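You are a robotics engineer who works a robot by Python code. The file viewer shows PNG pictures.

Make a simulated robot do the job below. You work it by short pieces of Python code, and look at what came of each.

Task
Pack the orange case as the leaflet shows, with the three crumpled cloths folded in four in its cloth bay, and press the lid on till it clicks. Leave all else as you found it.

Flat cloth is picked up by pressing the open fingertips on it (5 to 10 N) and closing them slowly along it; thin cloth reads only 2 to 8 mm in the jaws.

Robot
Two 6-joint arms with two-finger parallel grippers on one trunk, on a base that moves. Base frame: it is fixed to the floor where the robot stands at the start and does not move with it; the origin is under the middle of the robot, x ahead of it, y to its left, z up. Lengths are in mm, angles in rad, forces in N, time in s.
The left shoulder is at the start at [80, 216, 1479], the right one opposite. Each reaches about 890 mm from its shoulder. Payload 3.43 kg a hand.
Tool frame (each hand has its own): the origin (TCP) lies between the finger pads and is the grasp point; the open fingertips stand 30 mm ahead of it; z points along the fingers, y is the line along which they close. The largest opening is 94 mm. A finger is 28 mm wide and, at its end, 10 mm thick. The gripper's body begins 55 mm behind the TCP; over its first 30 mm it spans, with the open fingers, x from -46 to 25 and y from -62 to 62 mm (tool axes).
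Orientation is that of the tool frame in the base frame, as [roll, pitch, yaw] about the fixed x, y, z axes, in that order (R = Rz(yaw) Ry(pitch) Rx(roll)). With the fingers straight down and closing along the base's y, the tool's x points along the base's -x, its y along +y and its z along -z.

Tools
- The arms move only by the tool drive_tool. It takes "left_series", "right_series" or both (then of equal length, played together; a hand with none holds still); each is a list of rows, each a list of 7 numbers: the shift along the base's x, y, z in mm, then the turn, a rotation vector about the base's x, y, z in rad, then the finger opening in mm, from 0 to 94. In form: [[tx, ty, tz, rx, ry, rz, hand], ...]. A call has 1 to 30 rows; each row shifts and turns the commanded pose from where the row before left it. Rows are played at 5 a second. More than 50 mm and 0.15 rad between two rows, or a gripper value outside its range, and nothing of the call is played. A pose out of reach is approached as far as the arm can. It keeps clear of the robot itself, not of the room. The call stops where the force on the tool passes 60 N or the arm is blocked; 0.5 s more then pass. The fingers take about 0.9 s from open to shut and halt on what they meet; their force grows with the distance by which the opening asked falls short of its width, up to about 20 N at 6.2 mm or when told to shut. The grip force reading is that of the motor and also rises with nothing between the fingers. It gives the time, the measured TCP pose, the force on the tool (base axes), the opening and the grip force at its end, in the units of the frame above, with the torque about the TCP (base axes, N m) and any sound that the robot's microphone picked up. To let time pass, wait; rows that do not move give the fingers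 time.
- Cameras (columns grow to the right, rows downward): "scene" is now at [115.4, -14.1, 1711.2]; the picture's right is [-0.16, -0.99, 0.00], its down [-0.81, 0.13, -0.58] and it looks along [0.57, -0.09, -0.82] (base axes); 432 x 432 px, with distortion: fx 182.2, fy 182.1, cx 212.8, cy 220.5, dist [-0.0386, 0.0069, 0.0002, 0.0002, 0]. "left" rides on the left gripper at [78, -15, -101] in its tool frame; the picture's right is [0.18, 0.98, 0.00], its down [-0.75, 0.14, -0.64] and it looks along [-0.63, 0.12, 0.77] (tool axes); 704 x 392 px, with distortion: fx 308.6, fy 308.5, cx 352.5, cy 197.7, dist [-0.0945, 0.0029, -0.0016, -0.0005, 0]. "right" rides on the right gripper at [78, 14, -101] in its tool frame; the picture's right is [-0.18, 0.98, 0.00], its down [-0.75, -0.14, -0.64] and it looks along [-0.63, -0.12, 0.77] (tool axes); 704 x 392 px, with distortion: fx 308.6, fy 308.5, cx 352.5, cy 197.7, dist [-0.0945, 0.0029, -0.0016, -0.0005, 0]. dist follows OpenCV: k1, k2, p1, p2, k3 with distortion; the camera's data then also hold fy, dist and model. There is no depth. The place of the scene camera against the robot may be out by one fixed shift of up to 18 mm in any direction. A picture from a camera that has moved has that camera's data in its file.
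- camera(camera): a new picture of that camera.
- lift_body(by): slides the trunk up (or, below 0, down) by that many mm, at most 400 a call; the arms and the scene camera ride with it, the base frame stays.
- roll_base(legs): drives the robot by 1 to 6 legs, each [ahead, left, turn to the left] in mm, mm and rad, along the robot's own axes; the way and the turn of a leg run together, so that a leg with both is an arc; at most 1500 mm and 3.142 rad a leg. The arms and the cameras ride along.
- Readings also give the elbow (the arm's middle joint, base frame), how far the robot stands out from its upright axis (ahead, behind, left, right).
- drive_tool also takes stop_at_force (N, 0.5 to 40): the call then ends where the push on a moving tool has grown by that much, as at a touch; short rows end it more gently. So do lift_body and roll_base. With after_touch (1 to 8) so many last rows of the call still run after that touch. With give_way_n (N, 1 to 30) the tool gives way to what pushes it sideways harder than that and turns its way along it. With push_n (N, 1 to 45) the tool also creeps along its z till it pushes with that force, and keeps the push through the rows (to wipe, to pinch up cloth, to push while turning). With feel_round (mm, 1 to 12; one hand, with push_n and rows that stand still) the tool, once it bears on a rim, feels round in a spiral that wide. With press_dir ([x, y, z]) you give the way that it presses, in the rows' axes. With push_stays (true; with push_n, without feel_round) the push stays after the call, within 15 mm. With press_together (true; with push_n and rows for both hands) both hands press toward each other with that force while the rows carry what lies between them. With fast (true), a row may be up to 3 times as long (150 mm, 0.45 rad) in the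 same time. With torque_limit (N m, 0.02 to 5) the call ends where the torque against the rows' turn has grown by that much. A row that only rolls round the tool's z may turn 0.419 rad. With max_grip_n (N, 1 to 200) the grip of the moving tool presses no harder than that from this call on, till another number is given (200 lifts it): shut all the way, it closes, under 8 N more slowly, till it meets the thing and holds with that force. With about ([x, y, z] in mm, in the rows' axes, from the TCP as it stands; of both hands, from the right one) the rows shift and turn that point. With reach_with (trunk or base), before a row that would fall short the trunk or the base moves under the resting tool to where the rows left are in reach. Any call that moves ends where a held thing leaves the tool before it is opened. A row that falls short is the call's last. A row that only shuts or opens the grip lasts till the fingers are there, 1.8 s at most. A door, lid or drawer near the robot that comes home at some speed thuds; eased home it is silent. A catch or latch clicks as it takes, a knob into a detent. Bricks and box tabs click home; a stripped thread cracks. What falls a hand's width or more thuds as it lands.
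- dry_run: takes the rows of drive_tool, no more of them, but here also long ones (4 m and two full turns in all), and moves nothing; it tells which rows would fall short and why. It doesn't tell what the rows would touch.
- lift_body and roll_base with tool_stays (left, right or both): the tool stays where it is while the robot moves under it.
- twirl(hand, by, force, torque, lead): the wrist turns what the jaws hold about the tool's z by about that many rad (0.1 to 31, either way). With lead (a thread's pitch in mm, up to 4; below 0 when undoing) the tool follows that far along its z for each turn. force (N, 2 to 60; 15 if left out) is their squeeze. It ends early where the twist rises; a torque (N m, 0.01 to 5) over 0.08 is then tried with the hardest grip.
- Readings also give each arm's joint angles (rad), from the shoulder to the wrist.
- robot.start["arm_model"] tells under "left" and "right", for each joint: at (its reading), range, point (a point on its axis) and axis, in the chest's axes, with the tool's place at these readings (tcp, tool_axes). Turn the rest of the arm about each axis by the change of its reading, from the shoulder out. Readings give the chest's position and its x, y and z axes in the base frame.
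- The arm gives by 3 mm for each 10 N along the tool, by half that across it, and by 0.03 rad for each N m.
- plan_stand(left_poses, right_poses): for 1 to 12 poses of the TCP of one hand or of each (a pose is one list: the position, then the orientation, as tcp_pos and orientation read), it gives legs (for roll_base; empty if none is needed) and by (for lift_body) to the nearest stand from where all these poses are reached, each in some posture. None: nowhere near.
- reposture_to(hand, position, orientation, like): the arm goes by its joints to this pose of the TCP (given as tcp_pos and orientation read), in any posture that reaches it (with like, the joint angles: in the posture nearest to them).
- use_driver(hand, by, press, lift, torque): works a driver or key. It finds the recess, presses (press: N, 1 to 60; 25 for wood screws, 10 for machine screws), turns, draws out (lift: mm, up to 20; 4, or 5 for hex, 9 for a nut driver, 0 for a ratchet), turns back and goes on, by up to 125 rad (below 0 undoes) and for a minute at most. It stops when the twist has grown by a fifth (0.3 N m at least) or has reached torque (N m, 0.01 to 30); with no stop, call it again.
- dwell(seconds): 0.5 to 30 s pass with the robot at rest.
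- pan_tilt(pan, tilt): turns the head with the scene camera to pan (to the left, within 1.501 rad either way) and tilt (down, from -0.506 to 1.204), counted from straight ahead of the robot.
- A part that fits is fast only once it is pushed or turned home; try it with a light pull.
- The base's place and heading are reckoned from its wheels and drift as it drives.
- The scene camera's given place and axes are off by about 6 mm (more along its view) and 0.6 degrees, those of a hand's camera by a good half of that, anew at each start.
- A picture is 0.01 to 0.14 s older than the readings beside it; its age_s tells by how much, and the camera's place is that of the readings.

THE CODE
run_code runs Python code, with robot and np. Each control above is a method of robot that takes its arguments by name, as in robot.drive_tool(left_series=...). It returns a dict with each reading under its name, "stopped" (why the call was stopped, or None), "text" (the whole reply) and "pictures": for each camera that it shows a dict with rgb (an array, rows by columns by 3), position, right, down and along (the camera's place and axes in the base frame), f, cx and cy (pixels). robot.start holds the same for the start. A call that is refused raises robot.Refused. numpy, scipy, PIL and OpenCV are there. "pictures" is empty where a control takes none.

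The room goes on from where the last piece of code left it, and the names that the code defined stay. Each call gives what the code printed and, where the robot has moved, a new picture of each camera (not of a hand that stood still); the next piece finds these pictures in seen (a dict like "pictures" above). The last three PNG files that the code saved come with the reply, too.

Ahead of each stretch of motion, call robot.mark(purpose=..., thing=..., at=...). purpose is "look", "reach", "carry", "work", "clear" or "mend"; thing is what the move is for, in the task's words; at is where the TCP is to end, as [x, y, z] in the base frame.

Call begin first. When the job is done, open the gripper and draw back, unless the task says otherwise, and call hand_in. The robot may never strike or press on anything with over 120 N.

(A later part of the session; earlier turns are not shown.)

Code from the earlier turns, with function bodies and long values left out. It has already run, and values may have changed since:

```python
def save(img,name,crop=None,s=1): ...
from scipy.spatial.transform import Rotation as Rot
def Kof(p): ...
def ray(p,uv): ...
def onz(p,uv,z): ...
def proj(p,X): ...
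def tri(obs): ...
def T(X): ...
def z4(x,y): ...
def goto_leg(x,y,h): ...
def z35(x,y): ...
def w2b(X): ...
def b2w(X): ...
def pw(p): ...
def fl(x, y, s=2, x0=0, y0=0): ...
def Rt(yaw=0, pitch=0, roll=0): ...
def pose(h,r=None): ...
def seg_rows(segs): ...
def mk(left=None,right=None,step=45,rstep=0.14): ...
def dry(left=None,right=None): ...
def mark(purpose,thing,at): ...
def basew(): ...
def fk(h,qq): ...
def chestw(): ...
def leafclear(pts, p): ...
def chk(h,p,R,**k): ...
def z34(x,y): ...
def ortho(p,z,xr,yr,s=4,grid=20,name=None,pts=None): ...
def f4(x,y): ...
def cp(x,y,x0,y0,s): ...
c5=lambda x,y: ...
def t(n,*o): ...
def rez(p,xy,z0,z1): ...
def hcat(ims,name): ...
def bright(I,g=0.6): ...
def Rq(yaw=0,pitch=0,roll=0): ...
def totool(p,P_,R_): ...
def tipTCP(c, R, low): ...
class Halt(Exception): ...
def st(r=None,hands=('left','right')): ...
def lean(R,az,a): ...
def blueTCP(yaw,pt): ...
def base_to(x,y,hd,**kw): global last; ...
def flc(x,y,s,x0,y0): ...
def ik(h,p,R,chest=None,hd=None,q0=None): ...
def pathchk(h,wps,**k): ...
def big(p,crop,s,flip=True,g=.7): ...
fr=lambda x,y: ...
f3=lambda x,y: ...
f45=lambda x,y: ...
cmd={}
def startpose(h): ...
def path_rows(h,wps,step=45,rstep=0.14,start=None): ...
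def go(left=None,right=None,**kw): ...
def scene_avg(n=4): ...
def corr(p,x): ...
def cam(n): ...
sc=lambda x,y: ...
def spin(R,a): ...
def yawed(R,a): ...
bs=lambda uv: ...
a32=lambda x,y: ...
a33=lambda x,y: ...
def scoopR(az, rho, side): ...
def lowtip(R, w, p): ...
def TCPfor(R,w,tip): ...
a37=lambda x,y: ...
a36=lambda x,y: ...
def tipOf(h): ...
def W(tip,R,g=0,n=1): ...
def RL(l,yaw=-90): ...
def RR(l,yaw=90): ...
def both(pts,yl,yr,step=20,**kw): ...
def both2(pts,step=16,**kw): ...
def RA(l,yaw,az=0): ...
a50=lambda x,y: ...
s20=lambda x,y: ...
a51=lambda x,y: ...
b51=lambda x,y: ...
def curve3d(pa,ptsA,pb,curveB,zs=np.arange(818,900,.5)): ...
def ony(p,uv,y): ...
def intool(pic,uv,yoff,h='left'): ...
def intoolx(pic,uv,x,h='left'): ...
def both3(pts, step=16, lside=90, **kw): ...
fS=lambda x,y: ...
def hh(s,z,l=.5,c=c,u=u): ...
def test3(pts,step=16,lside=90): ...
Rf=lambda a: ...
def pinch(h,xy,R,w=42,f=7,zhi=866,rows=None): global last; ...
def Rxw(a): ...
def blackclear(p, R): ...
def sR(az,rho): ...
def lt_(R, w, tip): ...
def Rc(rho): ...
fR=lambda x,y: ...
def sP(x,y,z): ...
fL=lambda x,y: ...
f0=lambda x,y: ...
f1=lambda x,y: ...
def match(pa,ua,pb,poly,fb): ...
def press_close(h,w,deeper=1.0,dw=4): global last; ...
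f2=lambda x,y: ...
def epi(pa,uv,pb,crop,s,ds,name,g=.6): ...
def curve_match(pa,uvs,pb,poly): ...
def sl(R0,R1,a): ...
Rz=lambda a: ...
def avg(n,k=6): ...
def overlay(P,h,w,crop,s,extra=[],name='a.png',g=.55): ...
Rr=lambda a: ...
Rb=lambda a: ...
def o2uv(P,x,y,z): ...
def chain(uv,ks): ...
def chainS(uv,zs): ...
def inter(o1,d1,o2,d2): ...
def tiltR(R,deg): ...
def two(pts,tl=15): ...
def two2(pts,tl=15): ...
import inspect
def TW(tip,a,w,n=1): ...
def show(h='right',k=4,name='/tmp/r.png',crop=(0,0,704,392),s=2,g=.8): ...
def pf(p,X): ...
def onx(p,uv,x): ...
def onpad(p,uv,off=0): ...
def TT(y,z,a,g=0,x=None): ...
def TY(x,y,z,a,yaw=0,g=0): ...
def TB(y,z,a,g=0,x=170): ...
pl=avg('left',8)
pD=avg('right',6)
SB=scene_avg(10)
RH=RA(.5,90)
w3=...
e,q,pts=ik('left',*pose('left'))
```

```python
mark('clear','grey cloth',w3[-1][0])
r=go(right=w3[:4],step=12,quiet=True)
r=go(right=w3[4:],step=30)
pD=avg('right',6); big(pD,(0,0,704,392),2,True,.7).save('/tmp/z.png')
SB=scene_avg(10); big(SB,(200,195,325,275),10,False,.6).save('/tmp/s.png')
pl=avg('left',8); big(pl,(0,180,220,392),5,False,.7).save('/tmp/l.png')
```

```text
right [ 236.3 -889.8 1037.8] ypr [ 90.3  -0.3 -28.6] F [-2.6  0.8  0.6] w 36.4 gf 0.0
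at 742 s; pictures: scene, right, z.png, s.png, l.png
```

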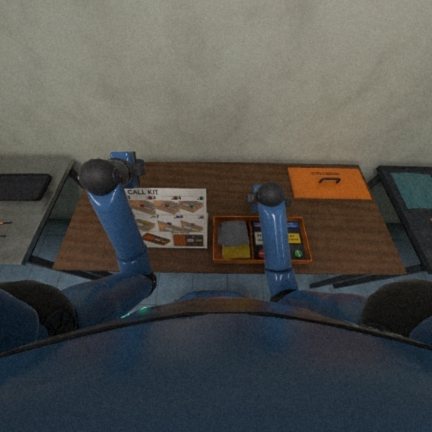

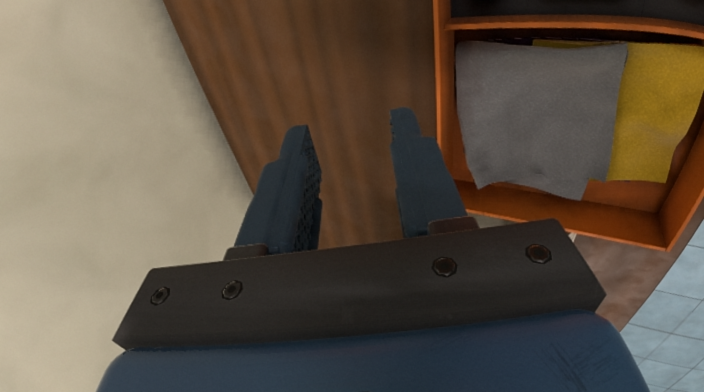

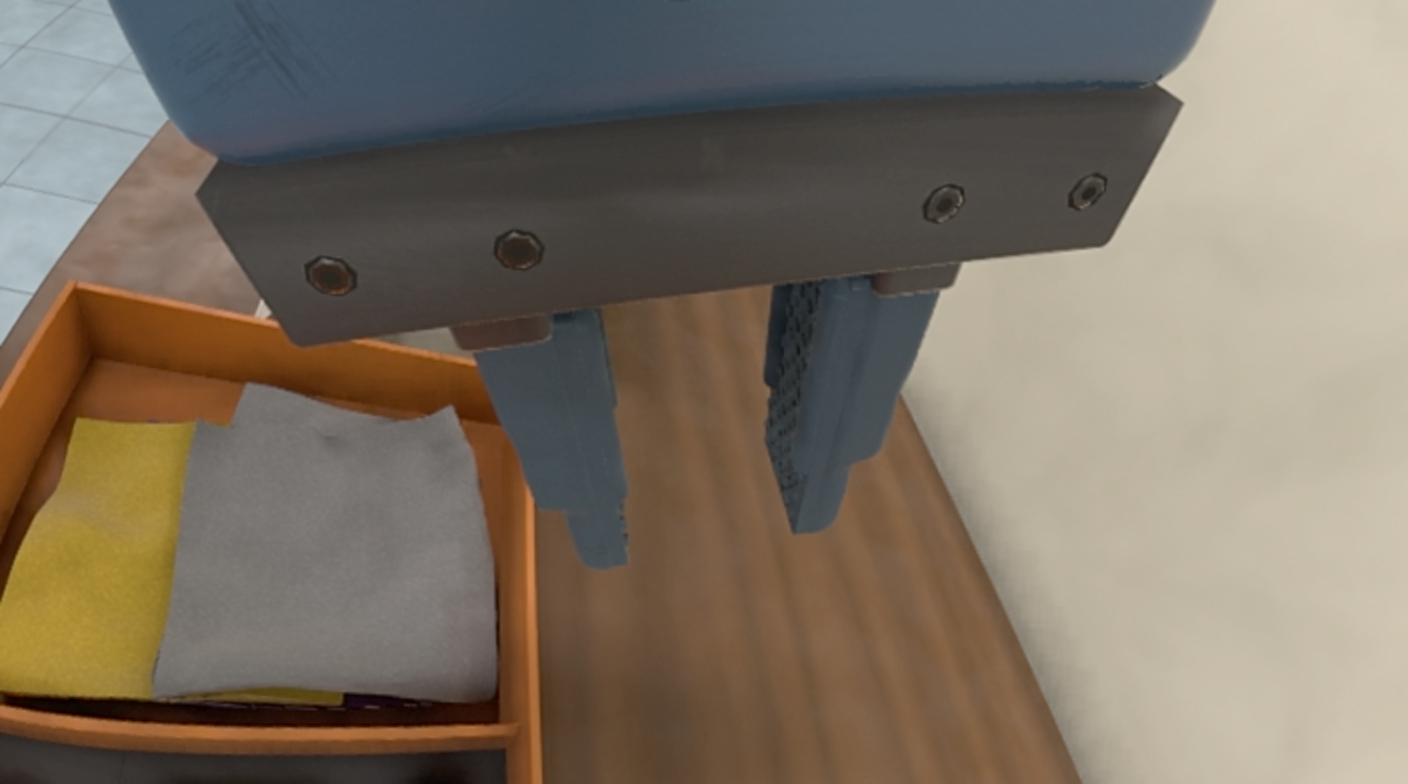

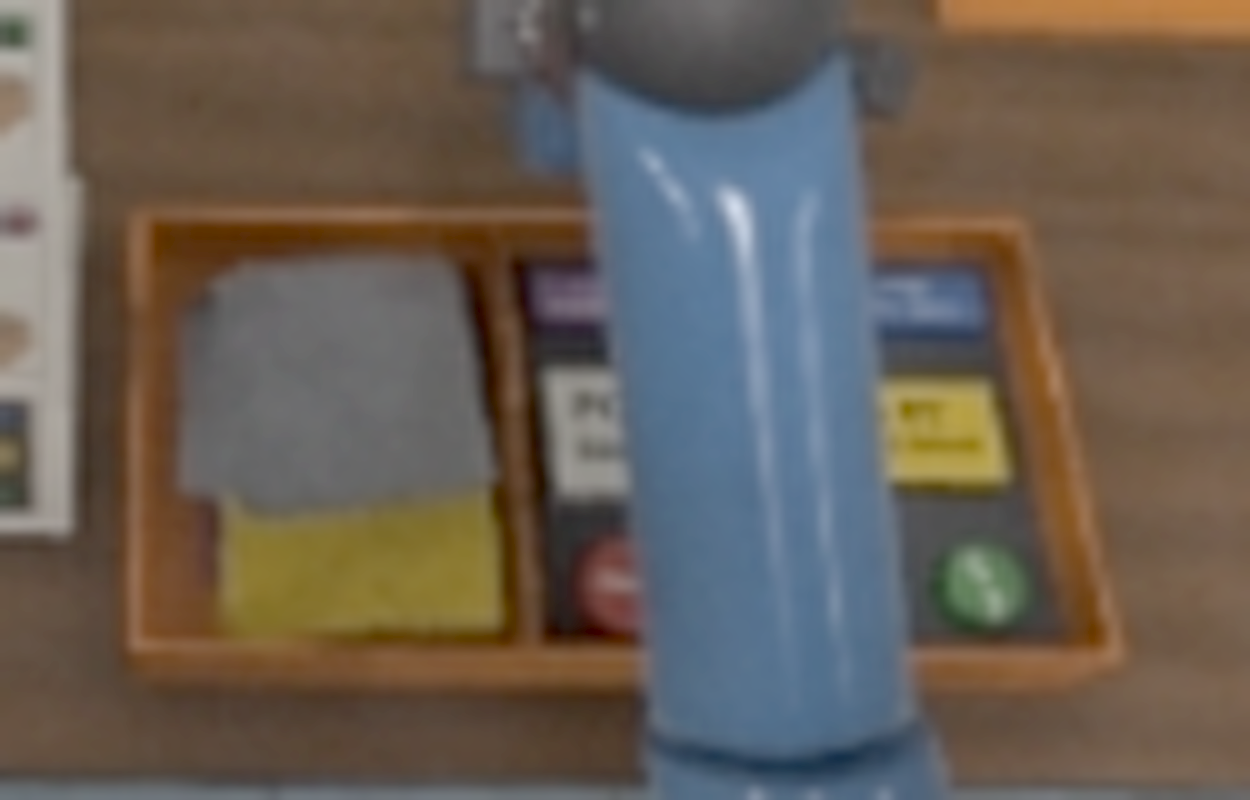

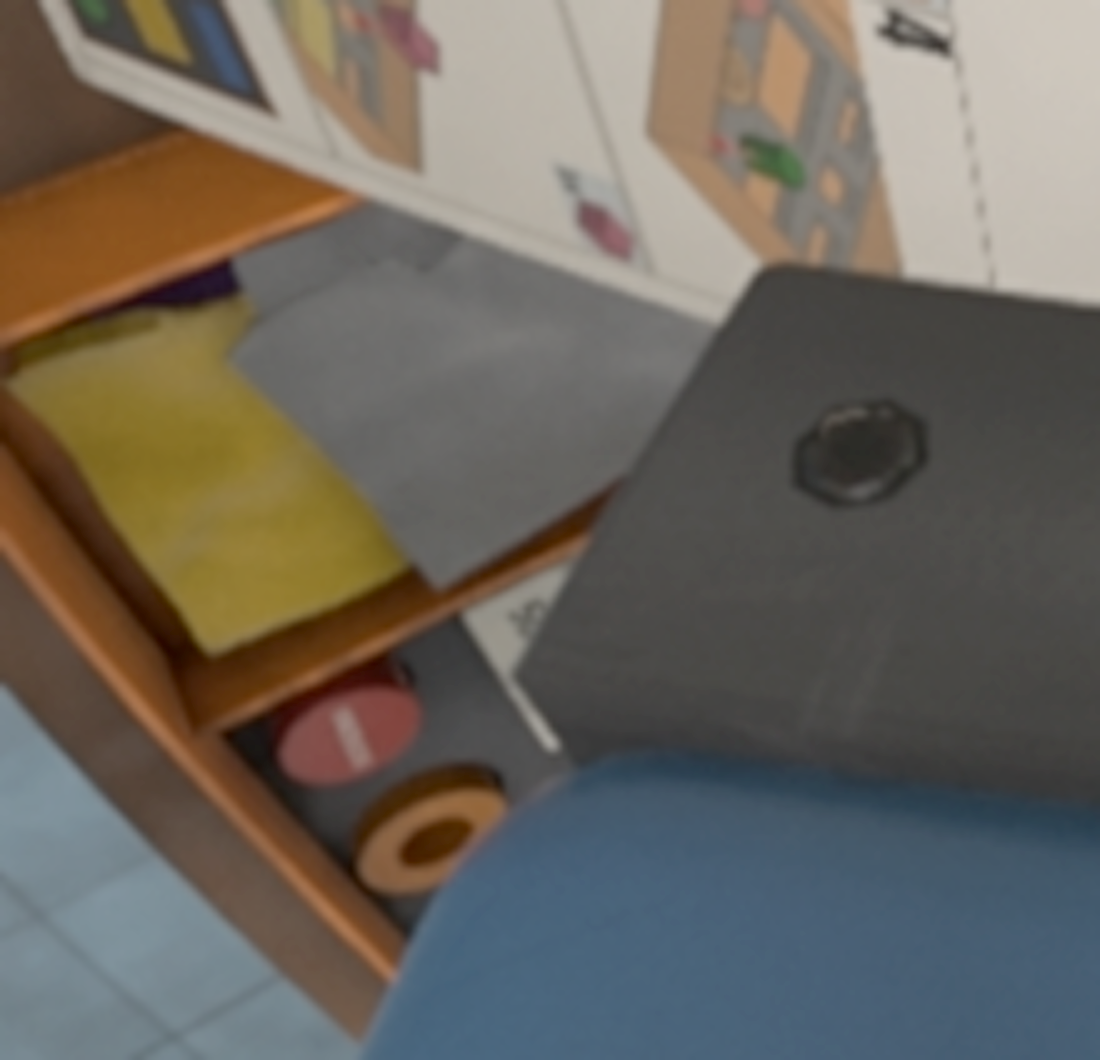

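```python
SB=scene_avg(25); big(SB,(120,180,325,275),7,False,.8).save('/tmp/s.png')
PB1=pD
for nm,r_,s_ in (('loopcorner',(452,406),(222,275)),('nearspine',(157,692),(493,478)),('farspine',(493,695),(455,260)),('l3near',(246,384),(182,490))):
    X,res=tri([(SB,cp(*s_,200,195,10)),(pD,fl(*r_))]); print(nm,np.round(X),np.round(res,1))
X,res=tri([(pl,cp(440,590,0,180,5)),(pD,fl(157,692))]); print('nearspine',np.round(X),res)
X,res=tri([(pl,cp(228,355,0,180,5)),(pD,fl(195,421))]); print('l4near',np.round(X),res)
X,res=tri([(pl,cp(8,382,0,180,5)),(pD,fl(75,419))]); print('yellow near-left',np.round(X),res)
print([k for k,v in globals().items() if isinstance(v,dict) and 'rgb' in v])
```

```text
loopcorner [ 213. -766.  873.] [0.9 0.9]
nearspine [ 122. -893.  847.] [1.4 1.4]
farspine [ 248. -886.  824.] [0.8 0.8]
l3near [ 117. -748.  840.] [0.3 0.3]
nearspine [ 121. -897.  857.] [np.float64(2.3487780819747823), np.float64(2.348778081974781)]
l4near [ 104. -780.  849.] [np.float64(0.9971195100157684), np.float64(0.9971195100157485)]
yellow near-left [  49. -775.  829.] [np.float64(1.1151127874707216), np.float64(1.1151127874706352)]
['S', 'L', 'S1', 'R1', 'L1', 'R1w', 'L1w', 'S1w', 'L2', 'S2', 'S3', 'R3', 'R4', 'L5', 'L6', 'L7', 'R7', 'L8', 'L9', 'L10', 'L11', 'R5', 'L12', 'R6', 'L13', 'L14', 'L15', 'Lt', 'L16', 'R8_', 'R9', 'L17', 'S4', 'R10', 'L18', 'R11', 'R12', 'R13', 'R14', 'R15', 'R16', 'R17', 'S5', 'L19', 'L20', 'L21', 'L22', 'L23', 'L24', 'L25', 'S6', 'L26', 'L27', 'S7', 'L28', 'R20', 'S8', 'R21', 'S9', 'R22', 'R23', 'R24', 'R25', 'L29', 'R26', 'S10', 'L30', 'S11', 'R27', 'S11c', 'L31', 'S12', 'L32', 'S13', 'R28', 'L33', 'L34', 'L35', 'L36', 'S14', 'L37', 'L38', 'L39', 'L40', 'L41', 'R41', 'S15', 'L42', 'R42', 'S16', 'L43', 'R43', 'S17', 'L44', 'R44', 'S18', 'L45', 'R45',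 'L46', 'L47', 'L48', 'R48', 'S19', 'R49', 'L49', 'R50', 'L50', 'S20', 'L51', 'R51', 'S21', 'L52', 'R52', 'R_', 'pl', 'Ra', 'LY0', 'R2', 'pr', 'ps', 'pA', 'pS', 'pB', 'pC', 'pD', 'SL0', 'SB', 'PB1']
at 742 s; pictures: s.png
```

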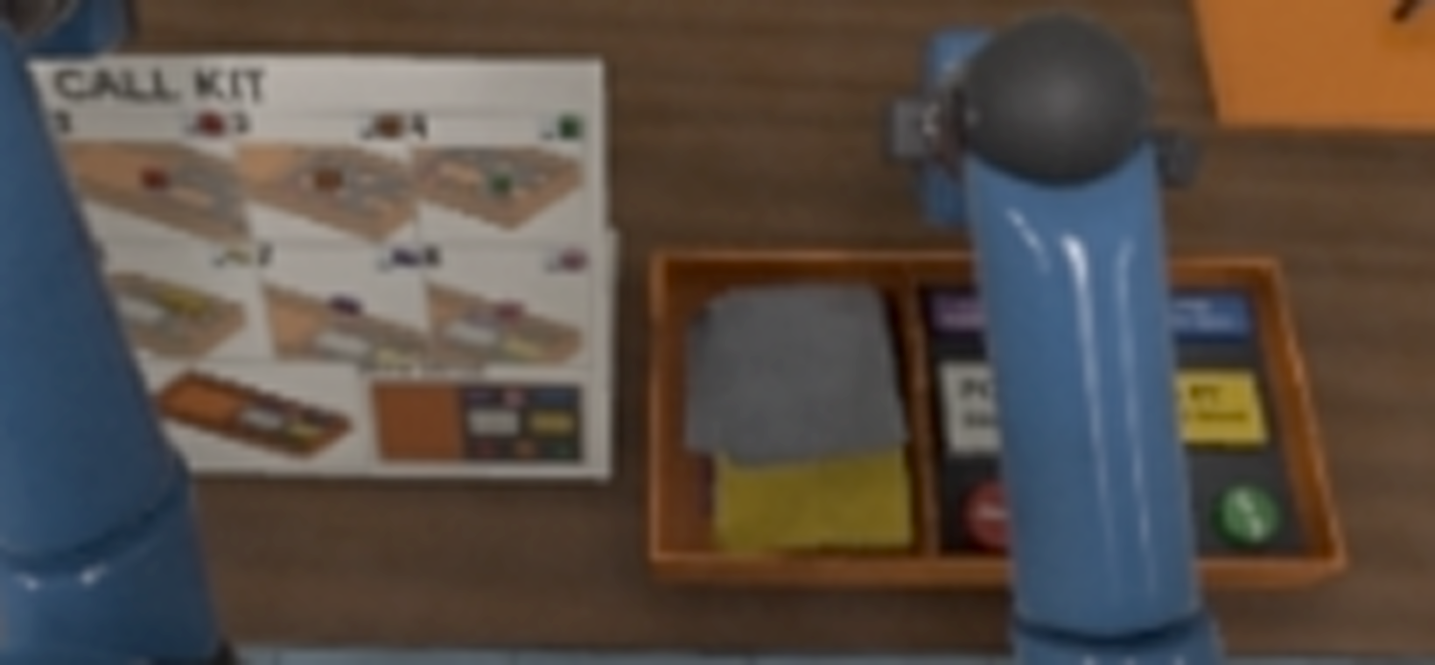

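```python
PL,RL_=pose('left')
camL=dict(pos=RL_.T@(pl['position']-PL),right=RL_.T@pl['right'],down=RL_.T@pl['down'],along=RL_.T@pl['along'])
def vcam(p,R,c=camL,base=pl):
    q=dict(base); q['position']=p+R@c['pos']
    for k in ('right','down','along'): q[k]=R@c[k]
    return q
def free(uv):
    u,v=uv
    if not(12<u<692 and v>10): return False
    if v<108: return True
    if v<225+ (u-150)*0.09 and (u<262 or u>470): return True
    return (u<95 or u>615) and v<370
CH=(-258,-1105,1368)
pts_=np.array([(36,-725,872),(247,-727,872),(36,-1153,872),(36,-940,872),(140,-725,872)],float)
res=[]
for x in (-60,-20,20):
 for y in (-760,-710,-660):
  for z in (930,980,1030):
   for yaw in (-90,-45,0,45,90):
    for az in (-45,-20,10,40):
     for l in (0.2,0.5,0.8,1.05):
        R=RA(l,yaw,az); p=np.array([x,y,z],float); q=vcam(p,R); f=[free(u) for u in proj(q,pts_)]
        if not(f[0] and f[3] and f[4] and (f[1] or f[2])): continue
        res.append((sum(f),x,y,z,yaw,az,l))
print(len(res)); ok=[]
import time; t0=time.time()
for c in sorted(res,reverse=True):
    if time.time()-t0>40: print('time'); break
    s_,x,y,z,yaw,az,l=c; R=RA(l,yaw,az); p=np.array([x,y,z],float)
    e,q,pp=ik('left',p,R,chest=CH)
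    if e<.5 and q[5]>-1.9 and leafclear(pp,p+30*R[:,2])>80: ok.append((c,np.round(q,2).tolist(),np.round(vcam(p,R)['position']).tolist(),np.round(pp[3]).tolist()))
print(len(ok))
for o in ok[:40]: print(o)
```

```text
70
9
((5, 20, -660, 930, -45, -20, 1.05), [1.46, -0.18, 0.0, 1.95, 1.08, -1.88, -1.95], [-91.0, -598.0, 914.0], [-181.0, -916.0, 1005.0])
((5, 20, -710, 930, -45, -20, 1.05), [1.44, -0.31, 0.0, 2.06, 1.08, -1.85, -1.96], [-91.0, -648.0, 914.0], [-188.0, -966.0, 1012.0])
((5, 20, -760, 930, -45, -20, 1.05), [1.41, -0.46, 0.0, 2.16, 1.06, -1.8, -1.98], [-91.0, -698.0, 914.0], [-199.0, -1015.0, 1027.0])
((5, 20, -760, 930, -45, -20, 0.8), [1.25, -0.46, 0.0, 2.29, 0.82, -1.77, -1.84], [-91.0, -698.0, 946.0], [-218.0, -1010.0, 1027.0])
((np.int64(5), -20, -710, 980, -45, 10, 1.05), [1.68, -0.58, 0.0, 2.38, 1.05, -1.63, -2.3], [-143.0, -675.0, 982.0], [-159.0, -1056.0, 1045.0])
((np.int64(4), 20, -710, 980, -45, 10, 1.05), [1.42, -0.58, 0.0, 2.38, 0.98, -1.41, -2.16], [-103.0, -675.0, 982.0], [-204.0, -1055.0, 1045.0])
((np.int64(4), -20, -660, 1030, -45, 10, 1.05), [1.66, -0.38, 0.0, 2.43, 1.07, -1.73, -2.07], [-143.0, -625.0, 1032.0], [-170.0, -988.0, 1018.0])
((np.int64(4), -20, -660, 1030, -45, 10, 0.8), [1.51, -0.3, 0.0, 2.52, 0.81, -1.86, -1.9], [-139.0, -625.0, 1060.0], [-183.0, -961.0, 1011.0])
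((np.int64(4), -20, -760, 930, -45, -20, 0.5), [1.19, -0.48, 0.0, 2.42, 0.53, -1.88, -1.79], [-121.0, -701.0, 982.0], [-228.0, -1013.0, 1029.0])
at 742 s; pictures: none, as the robot has not moved
```

```python
mark('reach','lid',(488,-1375,900))
r=base_to(-258,-1105,0.0); cmd.clear()
r=robot.lift_body(by=-72); last=r; cmd.clear(); st(); print(chestw())
PB2=avg('right',8); big(PB2,(0,0,704,392),2,True,.7).save('/tmp/z.png')
SC=scene_avg(16); ortho(SC,872,(0,300),(-1200,-680),2.6,20,'/tmp/o2.png')
PL2=avg('left',8); big(PL2,(0,0,704,392),2,False,.7).save('/tmp/l.png')
```

```text
left [ 253.9 -862.7 1218.9] ypr [-89.   -0.   48.5] F [-1.   0.7  0.1] w 19.8 gf 0.0
  right [  247.1 -1267.4  1037.8] ypr [ 89.2  -0.3 -28.6] F [-0.7 -0.8  0.8] w 36.4 gf 0.1
base [ -258.8 -1109.2     0. ] (array([ -256. , -1107.7,  1438.5]), np.float64(0.002694144405779586))
  left [ 254.1 -864.8 1147.7] ypr [-89.   -0.1  48.5] F [-1.4  1.1  0.1] w 19.8 gf 0.0
  right [  247.5 -1269.1   965.4] ypr [ 89.2  -0.2 -28.7] F [-0.   0.1  1.6] w 36.4 gf 0.1
(array([ -255.8, -1110.4,  1366.8]), np.float64(0.0027849284672091246))
at 746 s; pictures: scene, right, left, z.png, o2.png, l.png
```

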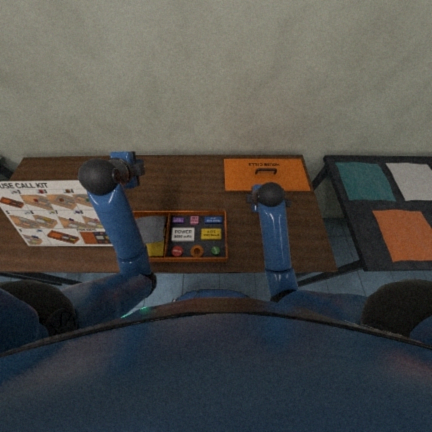

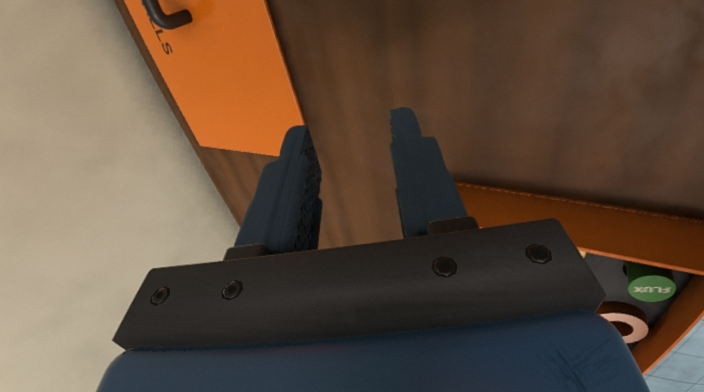

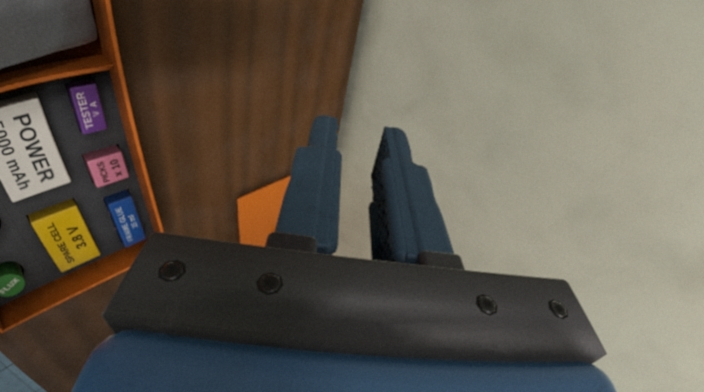

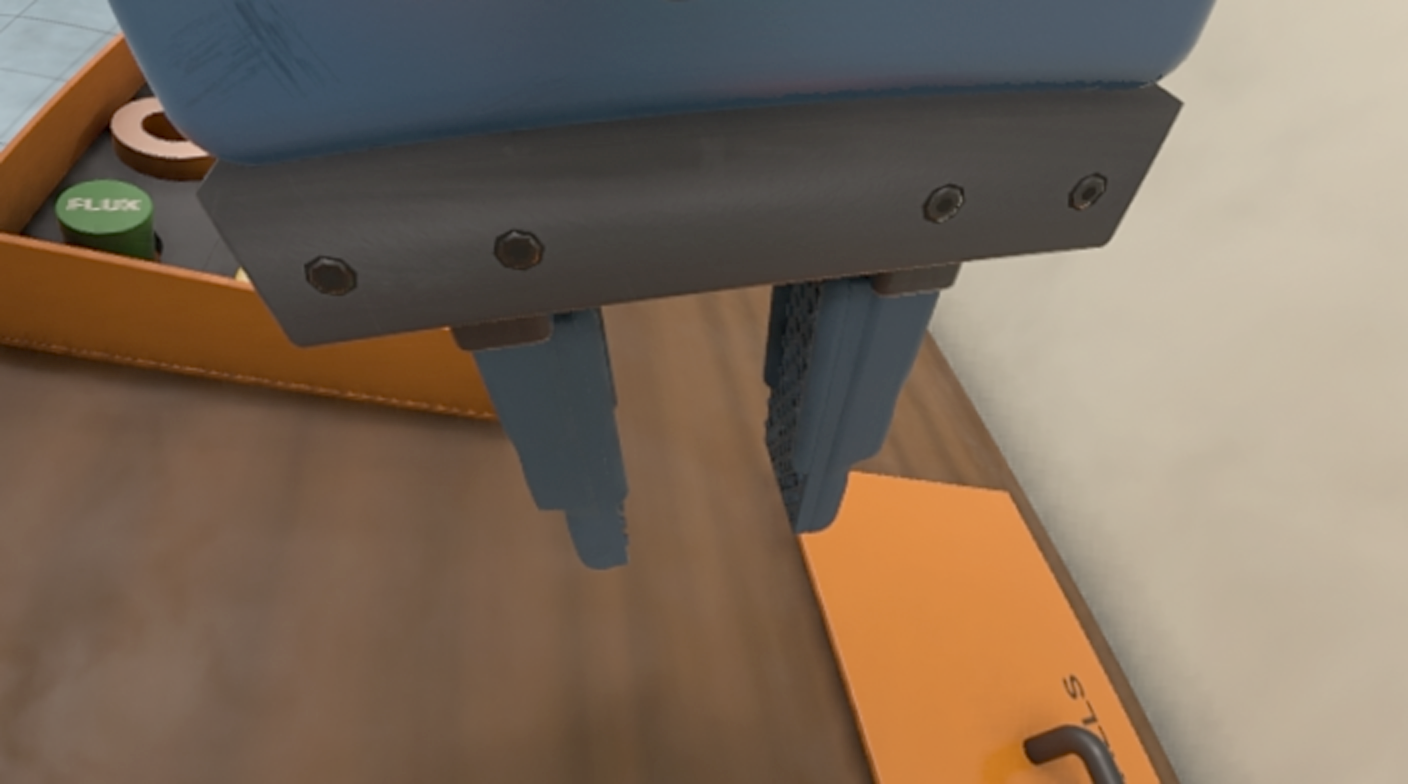

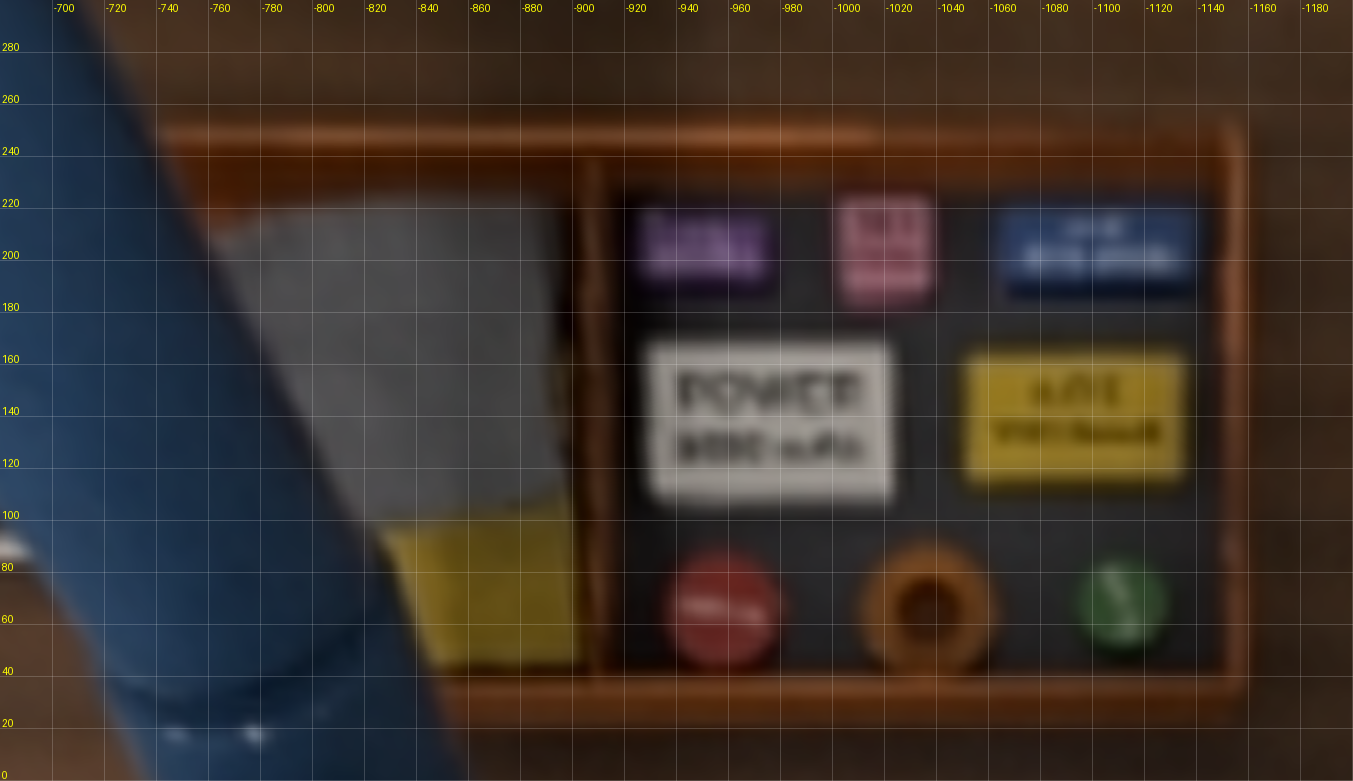

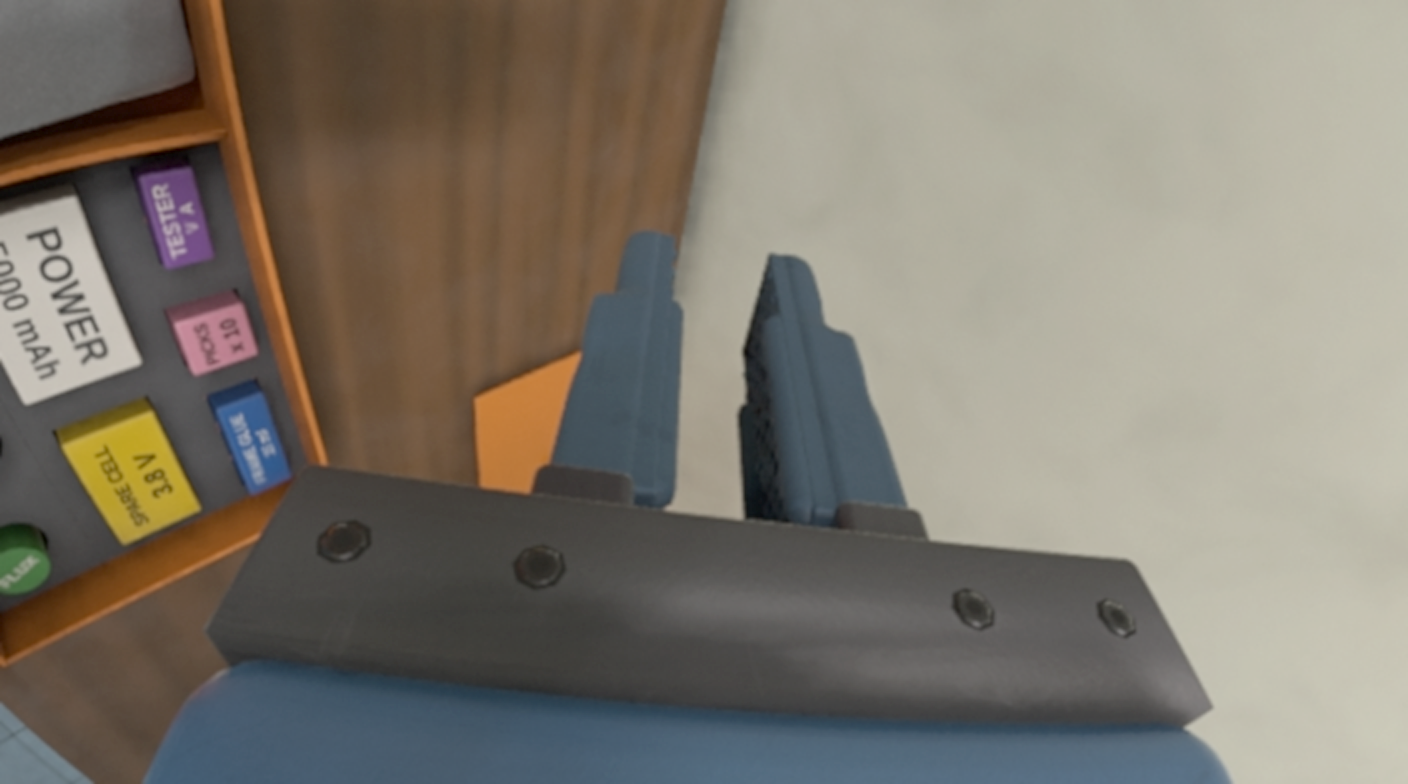

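```python
ortho(SC,828,(350,660),(-1640,-1120),2.5,20,'/tmp/o2.png')
for nm,uv,z in (('lid far-left',(1008,492),828),('lid front edge',(800,537),828),('lid front edge2',(874,782),828),('left edge',(850,471),828),('post foot',(1030,749),828),('case bottom',(0,343),821),('case bottom2',(495,419),821),('rim',(0,236),872),('rim2',(255,287),872)):
    print(nm,np.round(onz(PB2,fl(*uv),z),1))
print('L lid corner',onz(PL2,cp(475,397,0,0,2),828),'case corner',onz(PL2,cp(4,664,0,0,2),872))
big(SC,(245,160,290,185),20,False,.8).save('/tmp/s.png')
RLp=RA(1.0,-45,-15)
lw=[(np.array([140,-800,1100.]),sl(pose('left')[1],RLp,.4),20),(np.array([0,-675,955.]),RLp,20)]
pathchk('left',lw)
```

```text
lid far-left [  614.2 -1168.9   828. ]
lid front edge [  394.7 -1217.4   828. ]
lid front edge2 [  393.  -1331.5   828. ]
left edge [  451.3 -1169.9   828. ]
post foot [  504.7 -1334.    828. ]
case bottom [   53.1 -1166.4   821. ]
case bottom2 [  241.8 -1164.3   821. ]
rim [   62.4 -1164.    872. ]
rim2 [  144.  -1163.9   872. ]
L lid corner [  393.6 -1163.6   828. ] case corner [   35.9 -1159.    872. ]
left [ 140. -800. 1100.] maxerr 29.6 leaf 135 elbowz 1003 [0.68, -0.13, 0.0, 2.55, 0.67, -1.72, -1.62]
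left [  -0. -675.  955.] maxerr 16.5 leaf 135 elbowz 1006 [1.53, -0.24, 0.0, 2.11, 1.06, -1.92, -1.95]
at 746 s; pictures: o2.png, s.png
```

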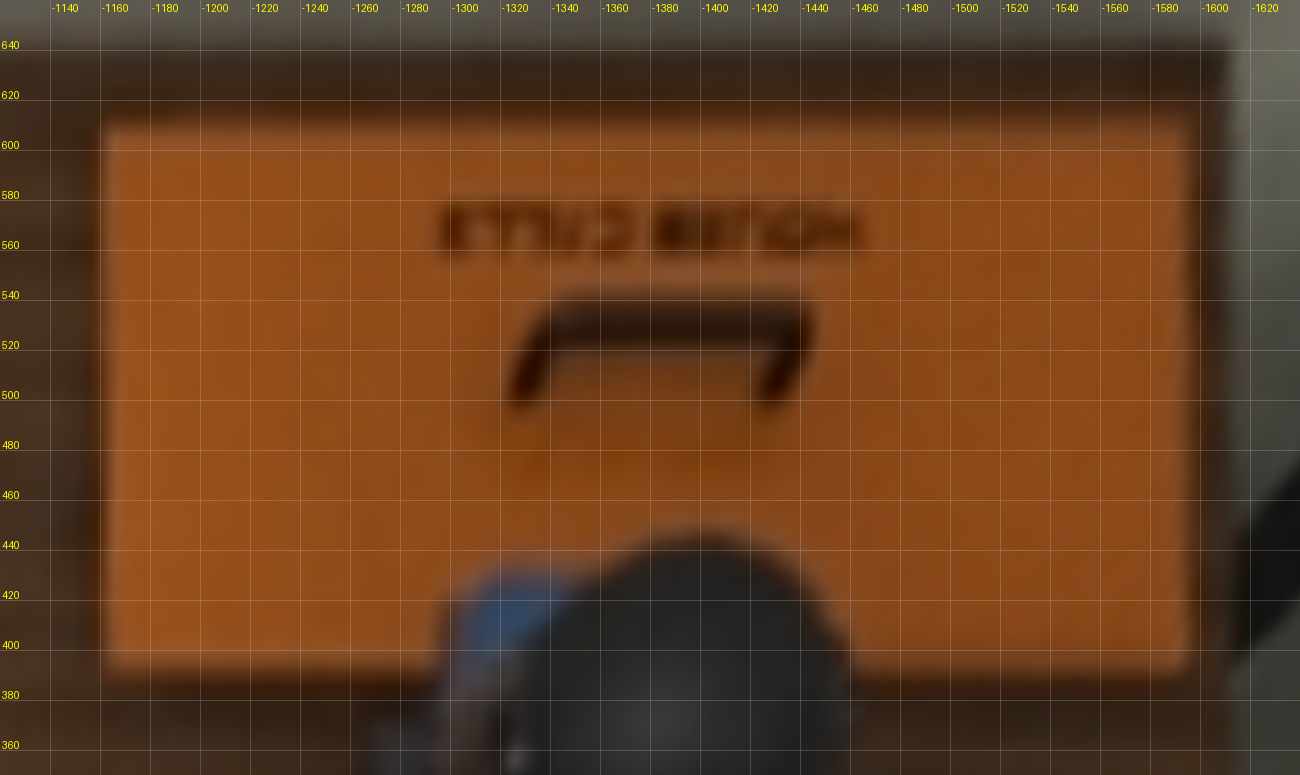

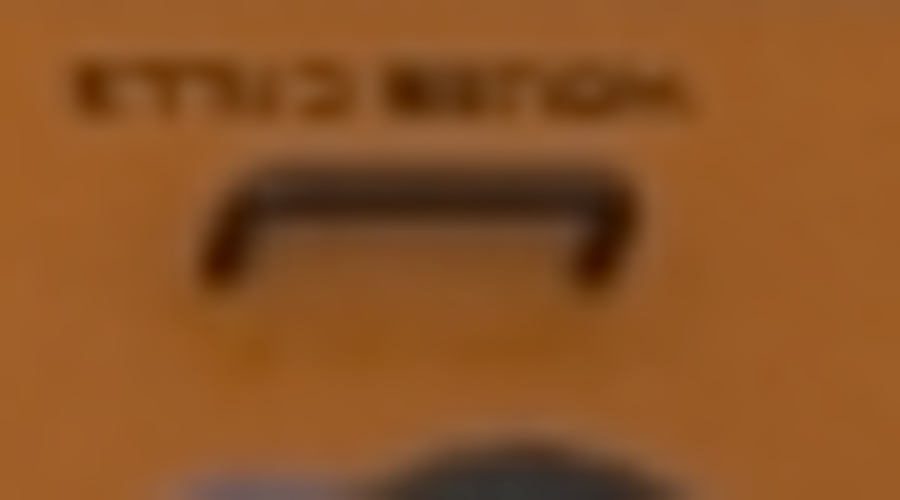

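```python
R0=pose('left')[1]; RLp=RA(1.0,-45,-12)
def wr(w,a):
    R=sl(R0,RLp,a); return (np.array(w,float)+205*R[:,2],R,20)
lw=[wr((65,-835,1195),.2),wr((-40,-750,1115),.55),wr((-155,-645,1062),1)]
print([np.round(x[0]) for x in lw]); pathchk('left',lw)
RH=RA(.5,90); bar=np.array([502.5,-1383,866.])
rw=[(np.array([360,-1345,975.]),RH,40),(bar-95*RH[:,2],RH,40)]
pathchk('right',rw)
```

```text
[array([ 220., -842., 1061.]), array([ 120., -772.,  989.]), array([  14., -681.,  951.])]
left [ 220.4 -841.7 1061.4] maxerr 0.0 leaf 128 elbowz 1003 [0.24, -0.12, 0.0, 2.45, 0.22, -1.49, -1.57]
left [ 120.2 -771.7  989. ] maxerr 0.0 leaf 93 elbowz 1005 [0.81, -0.4, 0.0, 2.39, 0.71, -1.4, -1.85]
left [  13.7 -680.9  951.2] maxerr 0.0 leaf 99 elbowz 1008 [1.48, -0.28, 0.0, 2.14, 1.04, -1.82, -1.97]
right [  360. -1345.   975.] maxerr 0.0 leaf 572 elbowz 1009 [0.05, 0.3, 0.0, 1.78, 0.02, -1.58, -1.61]
right [  457.  -1383.    949.4] maxerr 0.0 leaf 639 elbowz 1044 [0.11, 0.55, 0.0, 1.3, 0.05, -1.35, -1.68]
at 746 s; pictures: none, as the robot has not moved
```

```python
mark('reach','lid',bar)
r=go(left=lw,right=rw,step=35)
PB3=avg('right',10); big(PB3,(0,0,704,392),2,True,.8).save('/tmp/z.png')
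SC2=scene_avg(20); ortho(SC2,872,(0,300),(-1200,-680),2.6,20,'/tmp/o2.png')
PL3=avg('left',12); big(PL3,(0,0,704,392),2,False,.7).save('/tmp/l.png')
```

```text
Traceback (most recent call last):
  File "code364", line 2, in <module>
    r=go(left=lw,right=rw,step=35)
  File "code70", line 19, in go
    try: return _go(left,right,**kw)
                ~~~^^^^^^^^^^^^^^^^^
  File "code32", line 13, in go
    if not tx.startswith('every row is in reach'): raise Halt('DRY: '+tx)
                                                   ^^^^^^^^^^^^^^^^^^^^^^
Halt: DRY: left hand would fall short: row 6, 7, 8, 9, 10, 11, 12, 13 (row 6: the arm would meet the robot's body; short by 5.0 mm and 0.017 rad; the last pose is in reach with the trunk moved by -50.0 mm; with reach_with the robot looks for a place from which the rows are in reach)
at 746 s; pictures: scene
```

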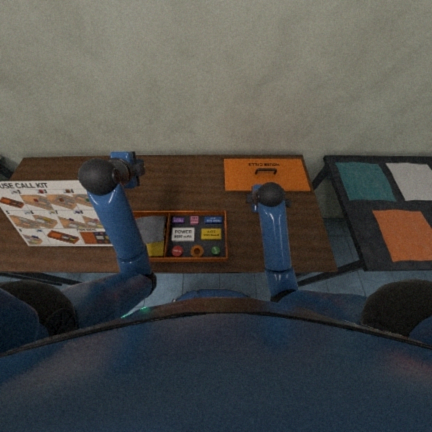

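```python
c_,hh_=chestw(); Rc_=Rot.from_euler('z',hh_).as_matrix()
def FK(h,q):
    a,b,pp=fk(h,np.array(q,float)); return Rc_@a+c_,Rc_@b,pp@Rc_.T+c_
q0=np.array(last['left_joint angles']); print(q0,np.round(FK('left',q0)[0]),np.round(pose('left')[0]))
def handpts(p,R): return np.array([[0,0,30],[0,25,30],[0,-25,30],[25,62,-55],[25,-62,-55],[-46,62,-55],[-46,-62,-55],[100,-15,-90],[100,-15,-120],[0,0,-150]])@R.T+p
def leafd(X):
    A=np.array([100,0,825.]);B=np.array([265,0,1102.]);e=B-A;Lb=np.linalg.norm(e);e/=Lb
    s=np.clip((X-A)@e,0,Lb); Q=A+s[:,None]*e; Q[:,1]=np.clip(X[:,1],-712,-280); return np.linalg.norm(X-Q,axis=1).min()
pts_=np.array([(36,-733,875),(249,-733,875),(36,-1160,875),(36,-940,875),(140,-733,875),(36,-733,830),(36,-733,905)],float)
rng=np.random.default_rng(0); out=[]
for i in range(30000):
    q=np.array([rng.uniform(.7,1.6),rng.uniform(-.05,.35),0,rng.uniform(1.7,2.45),rng.uniform(0,1.3),rng.uniform(-1.92,-1.2),rng.uniform(-2.6,-.8)])
    p,R,pp=FK('left',q); hp=handpts(p,R)
    if leafd(hp)<60 or hp[:,2].min()<890 or (hp[:,1].min()<-700 and hp[:,0].max()>0 and hp[:,2].min()<960): continue
    vc=vcam(p,R); f=[free(u) for u in proj(vc,pts_)]
    if sum(f)<7: continue
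    out.append((np.linalg.norm(vc['position']-pts_[0]),np.round(q,2).tolist(),np.round(p).tolist(),np.round(vc['position']).tolist(),round(leafd(hp))))
print(len(out))
for o in sorted(out)[:25]: print(o)
```

```text
[ 0.1  0.2  0.   2.5  0.1 -1.8 -1.6] [ 254. -865. 1149.] [ 254. -865. 1148.]
48
(np.float64(204.58662089346694), [1.34, -0.04, 0.0, 1.82, 1.28, -1.79, -2.28], [81.0, -635.0, 970.0], [-6.0, -545.0, 944.0], 62)
(np.float64(210.2196375159617), [1.43, -0.02, 0.0, 1.73, 1.29, -1.87, -2.2], [51.0, -624.0, 951.0], [-41.0, -542.0, 916.0], 77)
(np.float64(227.0920177983099), [1.47, -0.03, 0.0, 1.79, 1.22, -1.84, -2.23], [39.0, -612.0, 950.0], [-60.0, -534.0, 927.0], 86)
(np.float64(231.97528791524348), [1.53, -0.05, 0.0, 1.85, 1.17, -1.91, -1.99], [11.0, -613.0, 950.0], [-98.0, -551.0, 927.0], 107)
(np.float64(232.18199190933873), [1.22, -0.01, 0.0, 2.09, 0.91, -1.81, -1.91], [90.0, -624.0, 994.0], [-14.0, -551.0, 1010.0], 60)
(np.float64(246.1214969575882), [1.5, 0.0, 0.0, 1.7, 1.28, -1.79, -2.34], [38.0, -589.0, 949.0], [-60.0, -511.0, 921.0], 88)
(np.float64(248.03957796998372), [1.39, 0.07, 0.0, 1.79, 1.14, -1.91, -2.09], [55.0, -594.0, 967.0], [-42.0, -511.0, 954.0], 78)
(np.float64(260.7356439527897), [1.23, 0.06, 0.0, 2.09, 0.96, -1.89, -1.98], [91.0, -617.0, 1021.0], [-4.0, -533.0, 1038.0], 73)
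(np.float64(262.6331346361494), [1.39, -0.01, 0.0, 2.11, 1.14, -1.86, -1.98], [56.0, -613.0, 1034.0], [-48.0, -538.0, 1030.0], 113)
(np.float64(267.3424211683266), [1.47, 0.06, 0.0, 1.72, 1.23, -1.75, -2.16], [47.0, -558.0, 964.0], [-60.0, -492.0, 938.0], 87)
(np.float64(279.5755595172471), [1.53, -0.04, 0.0, 2.07, 1.14, -1.81, -2.03], [17.0, -585.0, 1015.0], [-96.0, -526.0, 1009.0], 139)
(np.float64(280.2823937269531), [1.34, 0.14, 0.0, 1.9, 0.99, -1.92, -1.81], [64.0, -565.0, 1000.0], [-45.0, -498.0, 1005.0], 85)
(np.float64(280.7637932721719), [1.34, 0.05, 0.0, 2.03, 0.99, -1.76, -1.98], [71.0, -571.0, 1014.0], [-39.0, -506.0, 1022.0], 89)
(np.float64(285.45879579810804), [1.47, -0.05, 0.0, 2.18, 1.23, -1.81, -2.15], [40.0, -613.0, 1060.0], [-62.0, -536.0, 1057.0], 141)
(np.float64(290.32554299453733), [1.56, 0.04, 0.0, 1.9, 1.29, -1.86, -2.17], [16.0, -571.0, 1014.0], [-88.0, -499.0, 994.0], 139)
(np.float64(291.52578907309186), [1.28, 0.11, 0.0, 2.11, 1.04, -1.89, -1.89], [88.0, -597.0, 1057.0], [-13.0, -519.0, 1066.0], 96)
(np.float64(294.88599261308553), [1.56, -0.02, 0.0, 2.08, 1.12, -1.86, -2.01], [1.0, -579.0, 1019.0], [-114.0, -522.0, 1016.0], 153)
(np.float64(300.7755941934094), [1.36, 0.03, 0.0, 2.14, 0.92, -1.73, -1.99], [59.0, -562.0, 1033.0], [-55.0, -507.0, 1052.0], 110)
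(np.float64(304.3782883483202), [1.41, 0.07, 0.0, 2.04, 1.11, -1.81, -2.09], [55.0, -567.0, 1040.0], [-50.0, -495.0, 1043.0], 117)
(np.float64(308.09320981301477), [1.26, -0.0, 0.0, 2.41, 0.86, -1.86, -1.91], [65.0, -622.0, 1086.0], [-42.0, -561.0, 1118.0], 131)
(np.float64(316.0377313119065), [1.36, -0.02, 0.0, 2.42, 0.91, -1.9, -1.97], [40.0, -618.0, 1084.0], [-68.0, -557.0, 1116.0], 152)
(np.float64(325.6572546635309), [1.57, -0.02, 0.0, 2.37, 1.14, -1.91, -1.85], [-2.0, -605.0, 1093.0], [-119.0, -553.0, 1098.0], 194)
(np.float64(326.1837460093469), [1.41, 0.2, 0.0, 1.9, 1.15, -1.91, -2.0], [57.0, -544.0, 1046.0], [-44.0, -466.0, 1044.0], 118)
(np.float64(328.95465501519806), [1.32, 0.05, 0.0, 2.36, 0.86, -1.86, -1.88], [54.0, -588.0, 1090.0], [-59.0, -535.0, 1120.0], 144)
(np.float64(330.5197031738753), [1.44, 0.14, 0.0, 1.93, 1.02, -1.76, -2.09], [44.0, -521.0, 1020.0], [-68.0, -459.0, 1029.0], 116)
at 746 s; pictures: none, as the robot has not moved
```

```python
qs=[q0,np.array([0.45,0.08,0,2.5,0.15,-1.9,-1.65]),np.array([0.85,0.03,0,2.5,0.42,-1.92,-1.75]),np.array([1.28,0.0,0,2.3,0.88,-1.89,-1.92]),np.array([1.43,-0.01,0,1.88,1.17,-1.86,-2.08])]
lw=[FK('left',q)[:2]+(20,) for q in qs[1:]]
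p0,R0=pose('left')
for p1,R1,_ in lw:
    print(np.round(p1),[round(leafd(handpts(p0*(1-a)+p1*a,sl(R0,R1,a)))) for a in np.linspace(0,1,6)]); p0,R0=p1,R1
pathchk('left',lw)
rl,rr=mk(lw,rw,35,0.14); print(len(rl),robot.dry_run(left_series=rl,right_series=rr)['text'])
```

```text
[ 190. -749. 1100.] [141, 129, 104, 79, 56, 39]
[ 122. -672. 1086.] [39, 40, 49, 59, 69, 80]
[  62. -618. 1053.] [80, 87, 94, 101, 108, 116]
[  46. -608.  972.] [116, 110, 105, 100, 95, 89]
left [ 189.8 -748.6 1099.6] maxerr 0.0 leaf 73 elbowz 1009 [0.45, 0.08, 0.0, 2.5, 0.15, -1.9, -1.65]
left [ 122.2 -671.9 1086.3] maxerr 0.0 leaf 83 elbowz 1006 [0.85, 0.03, 0.0, 2.5, 0.42, -1.92, -1.75]
left [  61.9 -617.7 1053.3] maxerr 0.0 leaf 137 elbowz 1004 [1.28, -0.0, 0.0, 2.3, 0.88, -1.89, -1.92]
left [  45.9 -607.9  972.1] maxerr 0.0 leaf 131 elbowz 1004 [1.43, -0.01, 0.0, 1.88, 1.17, -1.86, -2.08]
14 every row is in reach
at 746 s; pictures: scene
```

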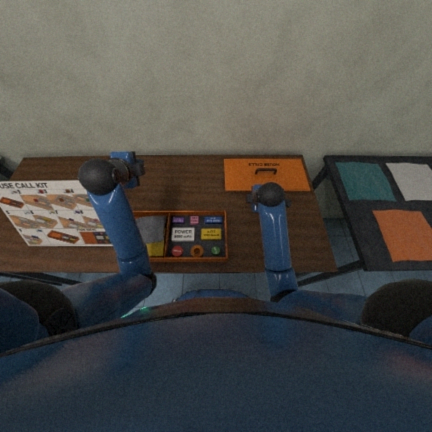

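```python
best=[]
for i in range(1500):
    qa=np.array([rng.uniform(.3,.7),rng.uniform(-.08,.1),0,rng.uniform(2.4,2.52),rng.uniform(0,.7),-1.93,-1.65])
    qb=np.array([rng.uniform(.8,1.2),rng.uniform(-.06,.05),0,rng.uniform(2.4,2.52),rng.uniform(.2,1.0),-1.93,-1.78])
    P=[FK('left',q)[:2] for q in (q0,qa,qb,qs[3])]; m=1e9
    for (p0,R0),(p1,R1) in zip(P[:-1],P[1:]):
        for a in (.33,.66,1): m=min(m,leafd(handpts(p0*(1-a)+p1*a,sl(R0,R1,a))))
    best.append((m,qa,qb))
best.sort(key=lambda x:-x[0]); m,qa,qb=best[0]; print(m,np.round(qa,2).tolist(),np.round(qb,2).tolist())
lw=[FK('left',q)[:2]+(20,) for q in (qa,qb,qs[3],qs[4])]
pathchk('left',lw)
rl,rr=mk(lw,rw,35,0.14); print(len(rl),robot.dry_run(left_series=rl,right_series=rr)['text'])
```

```text
113.42146320905903 [0.32, -0.08, 0.0, 2.46, 0.68, -1.93, -1.65] [1.2, -0.04, 0.0, 2.43, 0.2, -1.93, -1.78]
left [ 158.7 -909.1 1052.7] maxerr 0.0 leaf 164 elbowz 1003 [0.32, -0.08, 0.0, 2.46, 0.68, -1.93, -1.65]
left [ -12.1 -576.5 1031.5] maxerr 10.7 leaf 141 elbowz 1003 [1.2, -0.04, 0.0, 2.43, 0.2, -1.93, -1.78]
left [  61.9 -617.7 1053.3] maxerr 0.0 leaf 156 elbowz 1004 [1.28, -0.0, 0.0, 2.3, 0.88, -1.89, -1.92]
left [  45.9 -607.9  972.1] maxerr 0.0 leaf 131 elbowz 1004 [1.43, -0.01, 0.0, 1.88, 1.17, -1.86, -2.08]
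24 left hand would fall short: row 9, 10 (row 9: joint 3, 5 at its end (1 is at the shoulder); short by 22.0 mm and 0.07 rad; another posture of the arm reaches the last pose; with reach_with the robot looks for a place from which the rows are in reach)
at 746 s; pictures: scene
```

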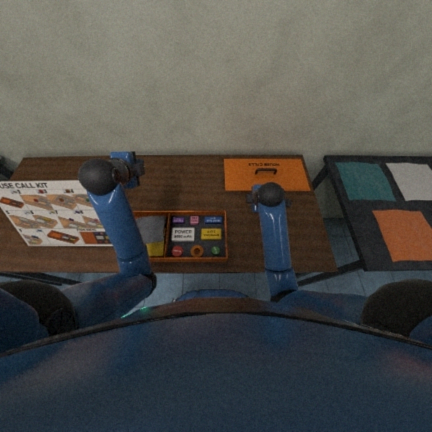

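```python
qs2=[np.array([0.45,-0.05,0,2.48,0.2,-1.92,-1.65]),np.array([0.87,-0.06,0,2.47,0.46,-1.92,-1.76]),np.array([1.26,-0.03,0,2.27,0.88,-1.89,-1.92]),qs[4]]
lw=[FK('left',q)[:2]+(20,) for q in qs2]
p0,R0=pose('left')
for p1,R1,_ in lw:
    print(np.round(p1),[round(leafd(handpts(p0*(1-a)+p1*a,sl(R0,R1,a)))) for a in np.linspace(0,1,6)]); p0,R0=p1,R1
rl,rr=mk(lw,rw,35,0.14); print(len(rl),robot.dry_run(left_series=rl,right_series=rr)['text'])
```

```text
[ 156. -775. 1043.] [141, 135, 114, 95, 78, 62]
[ 105. -692. 1047.] [62, 52, 49, 54, 63, 73]
[  65. -631. 1035.] [73, 79, 85, 91, 97, 103]
[  46. -608.  972.] [103, 100, 97, 95, 92, 89]
14 every row is in reach
at 746 s; pictures: scene
```

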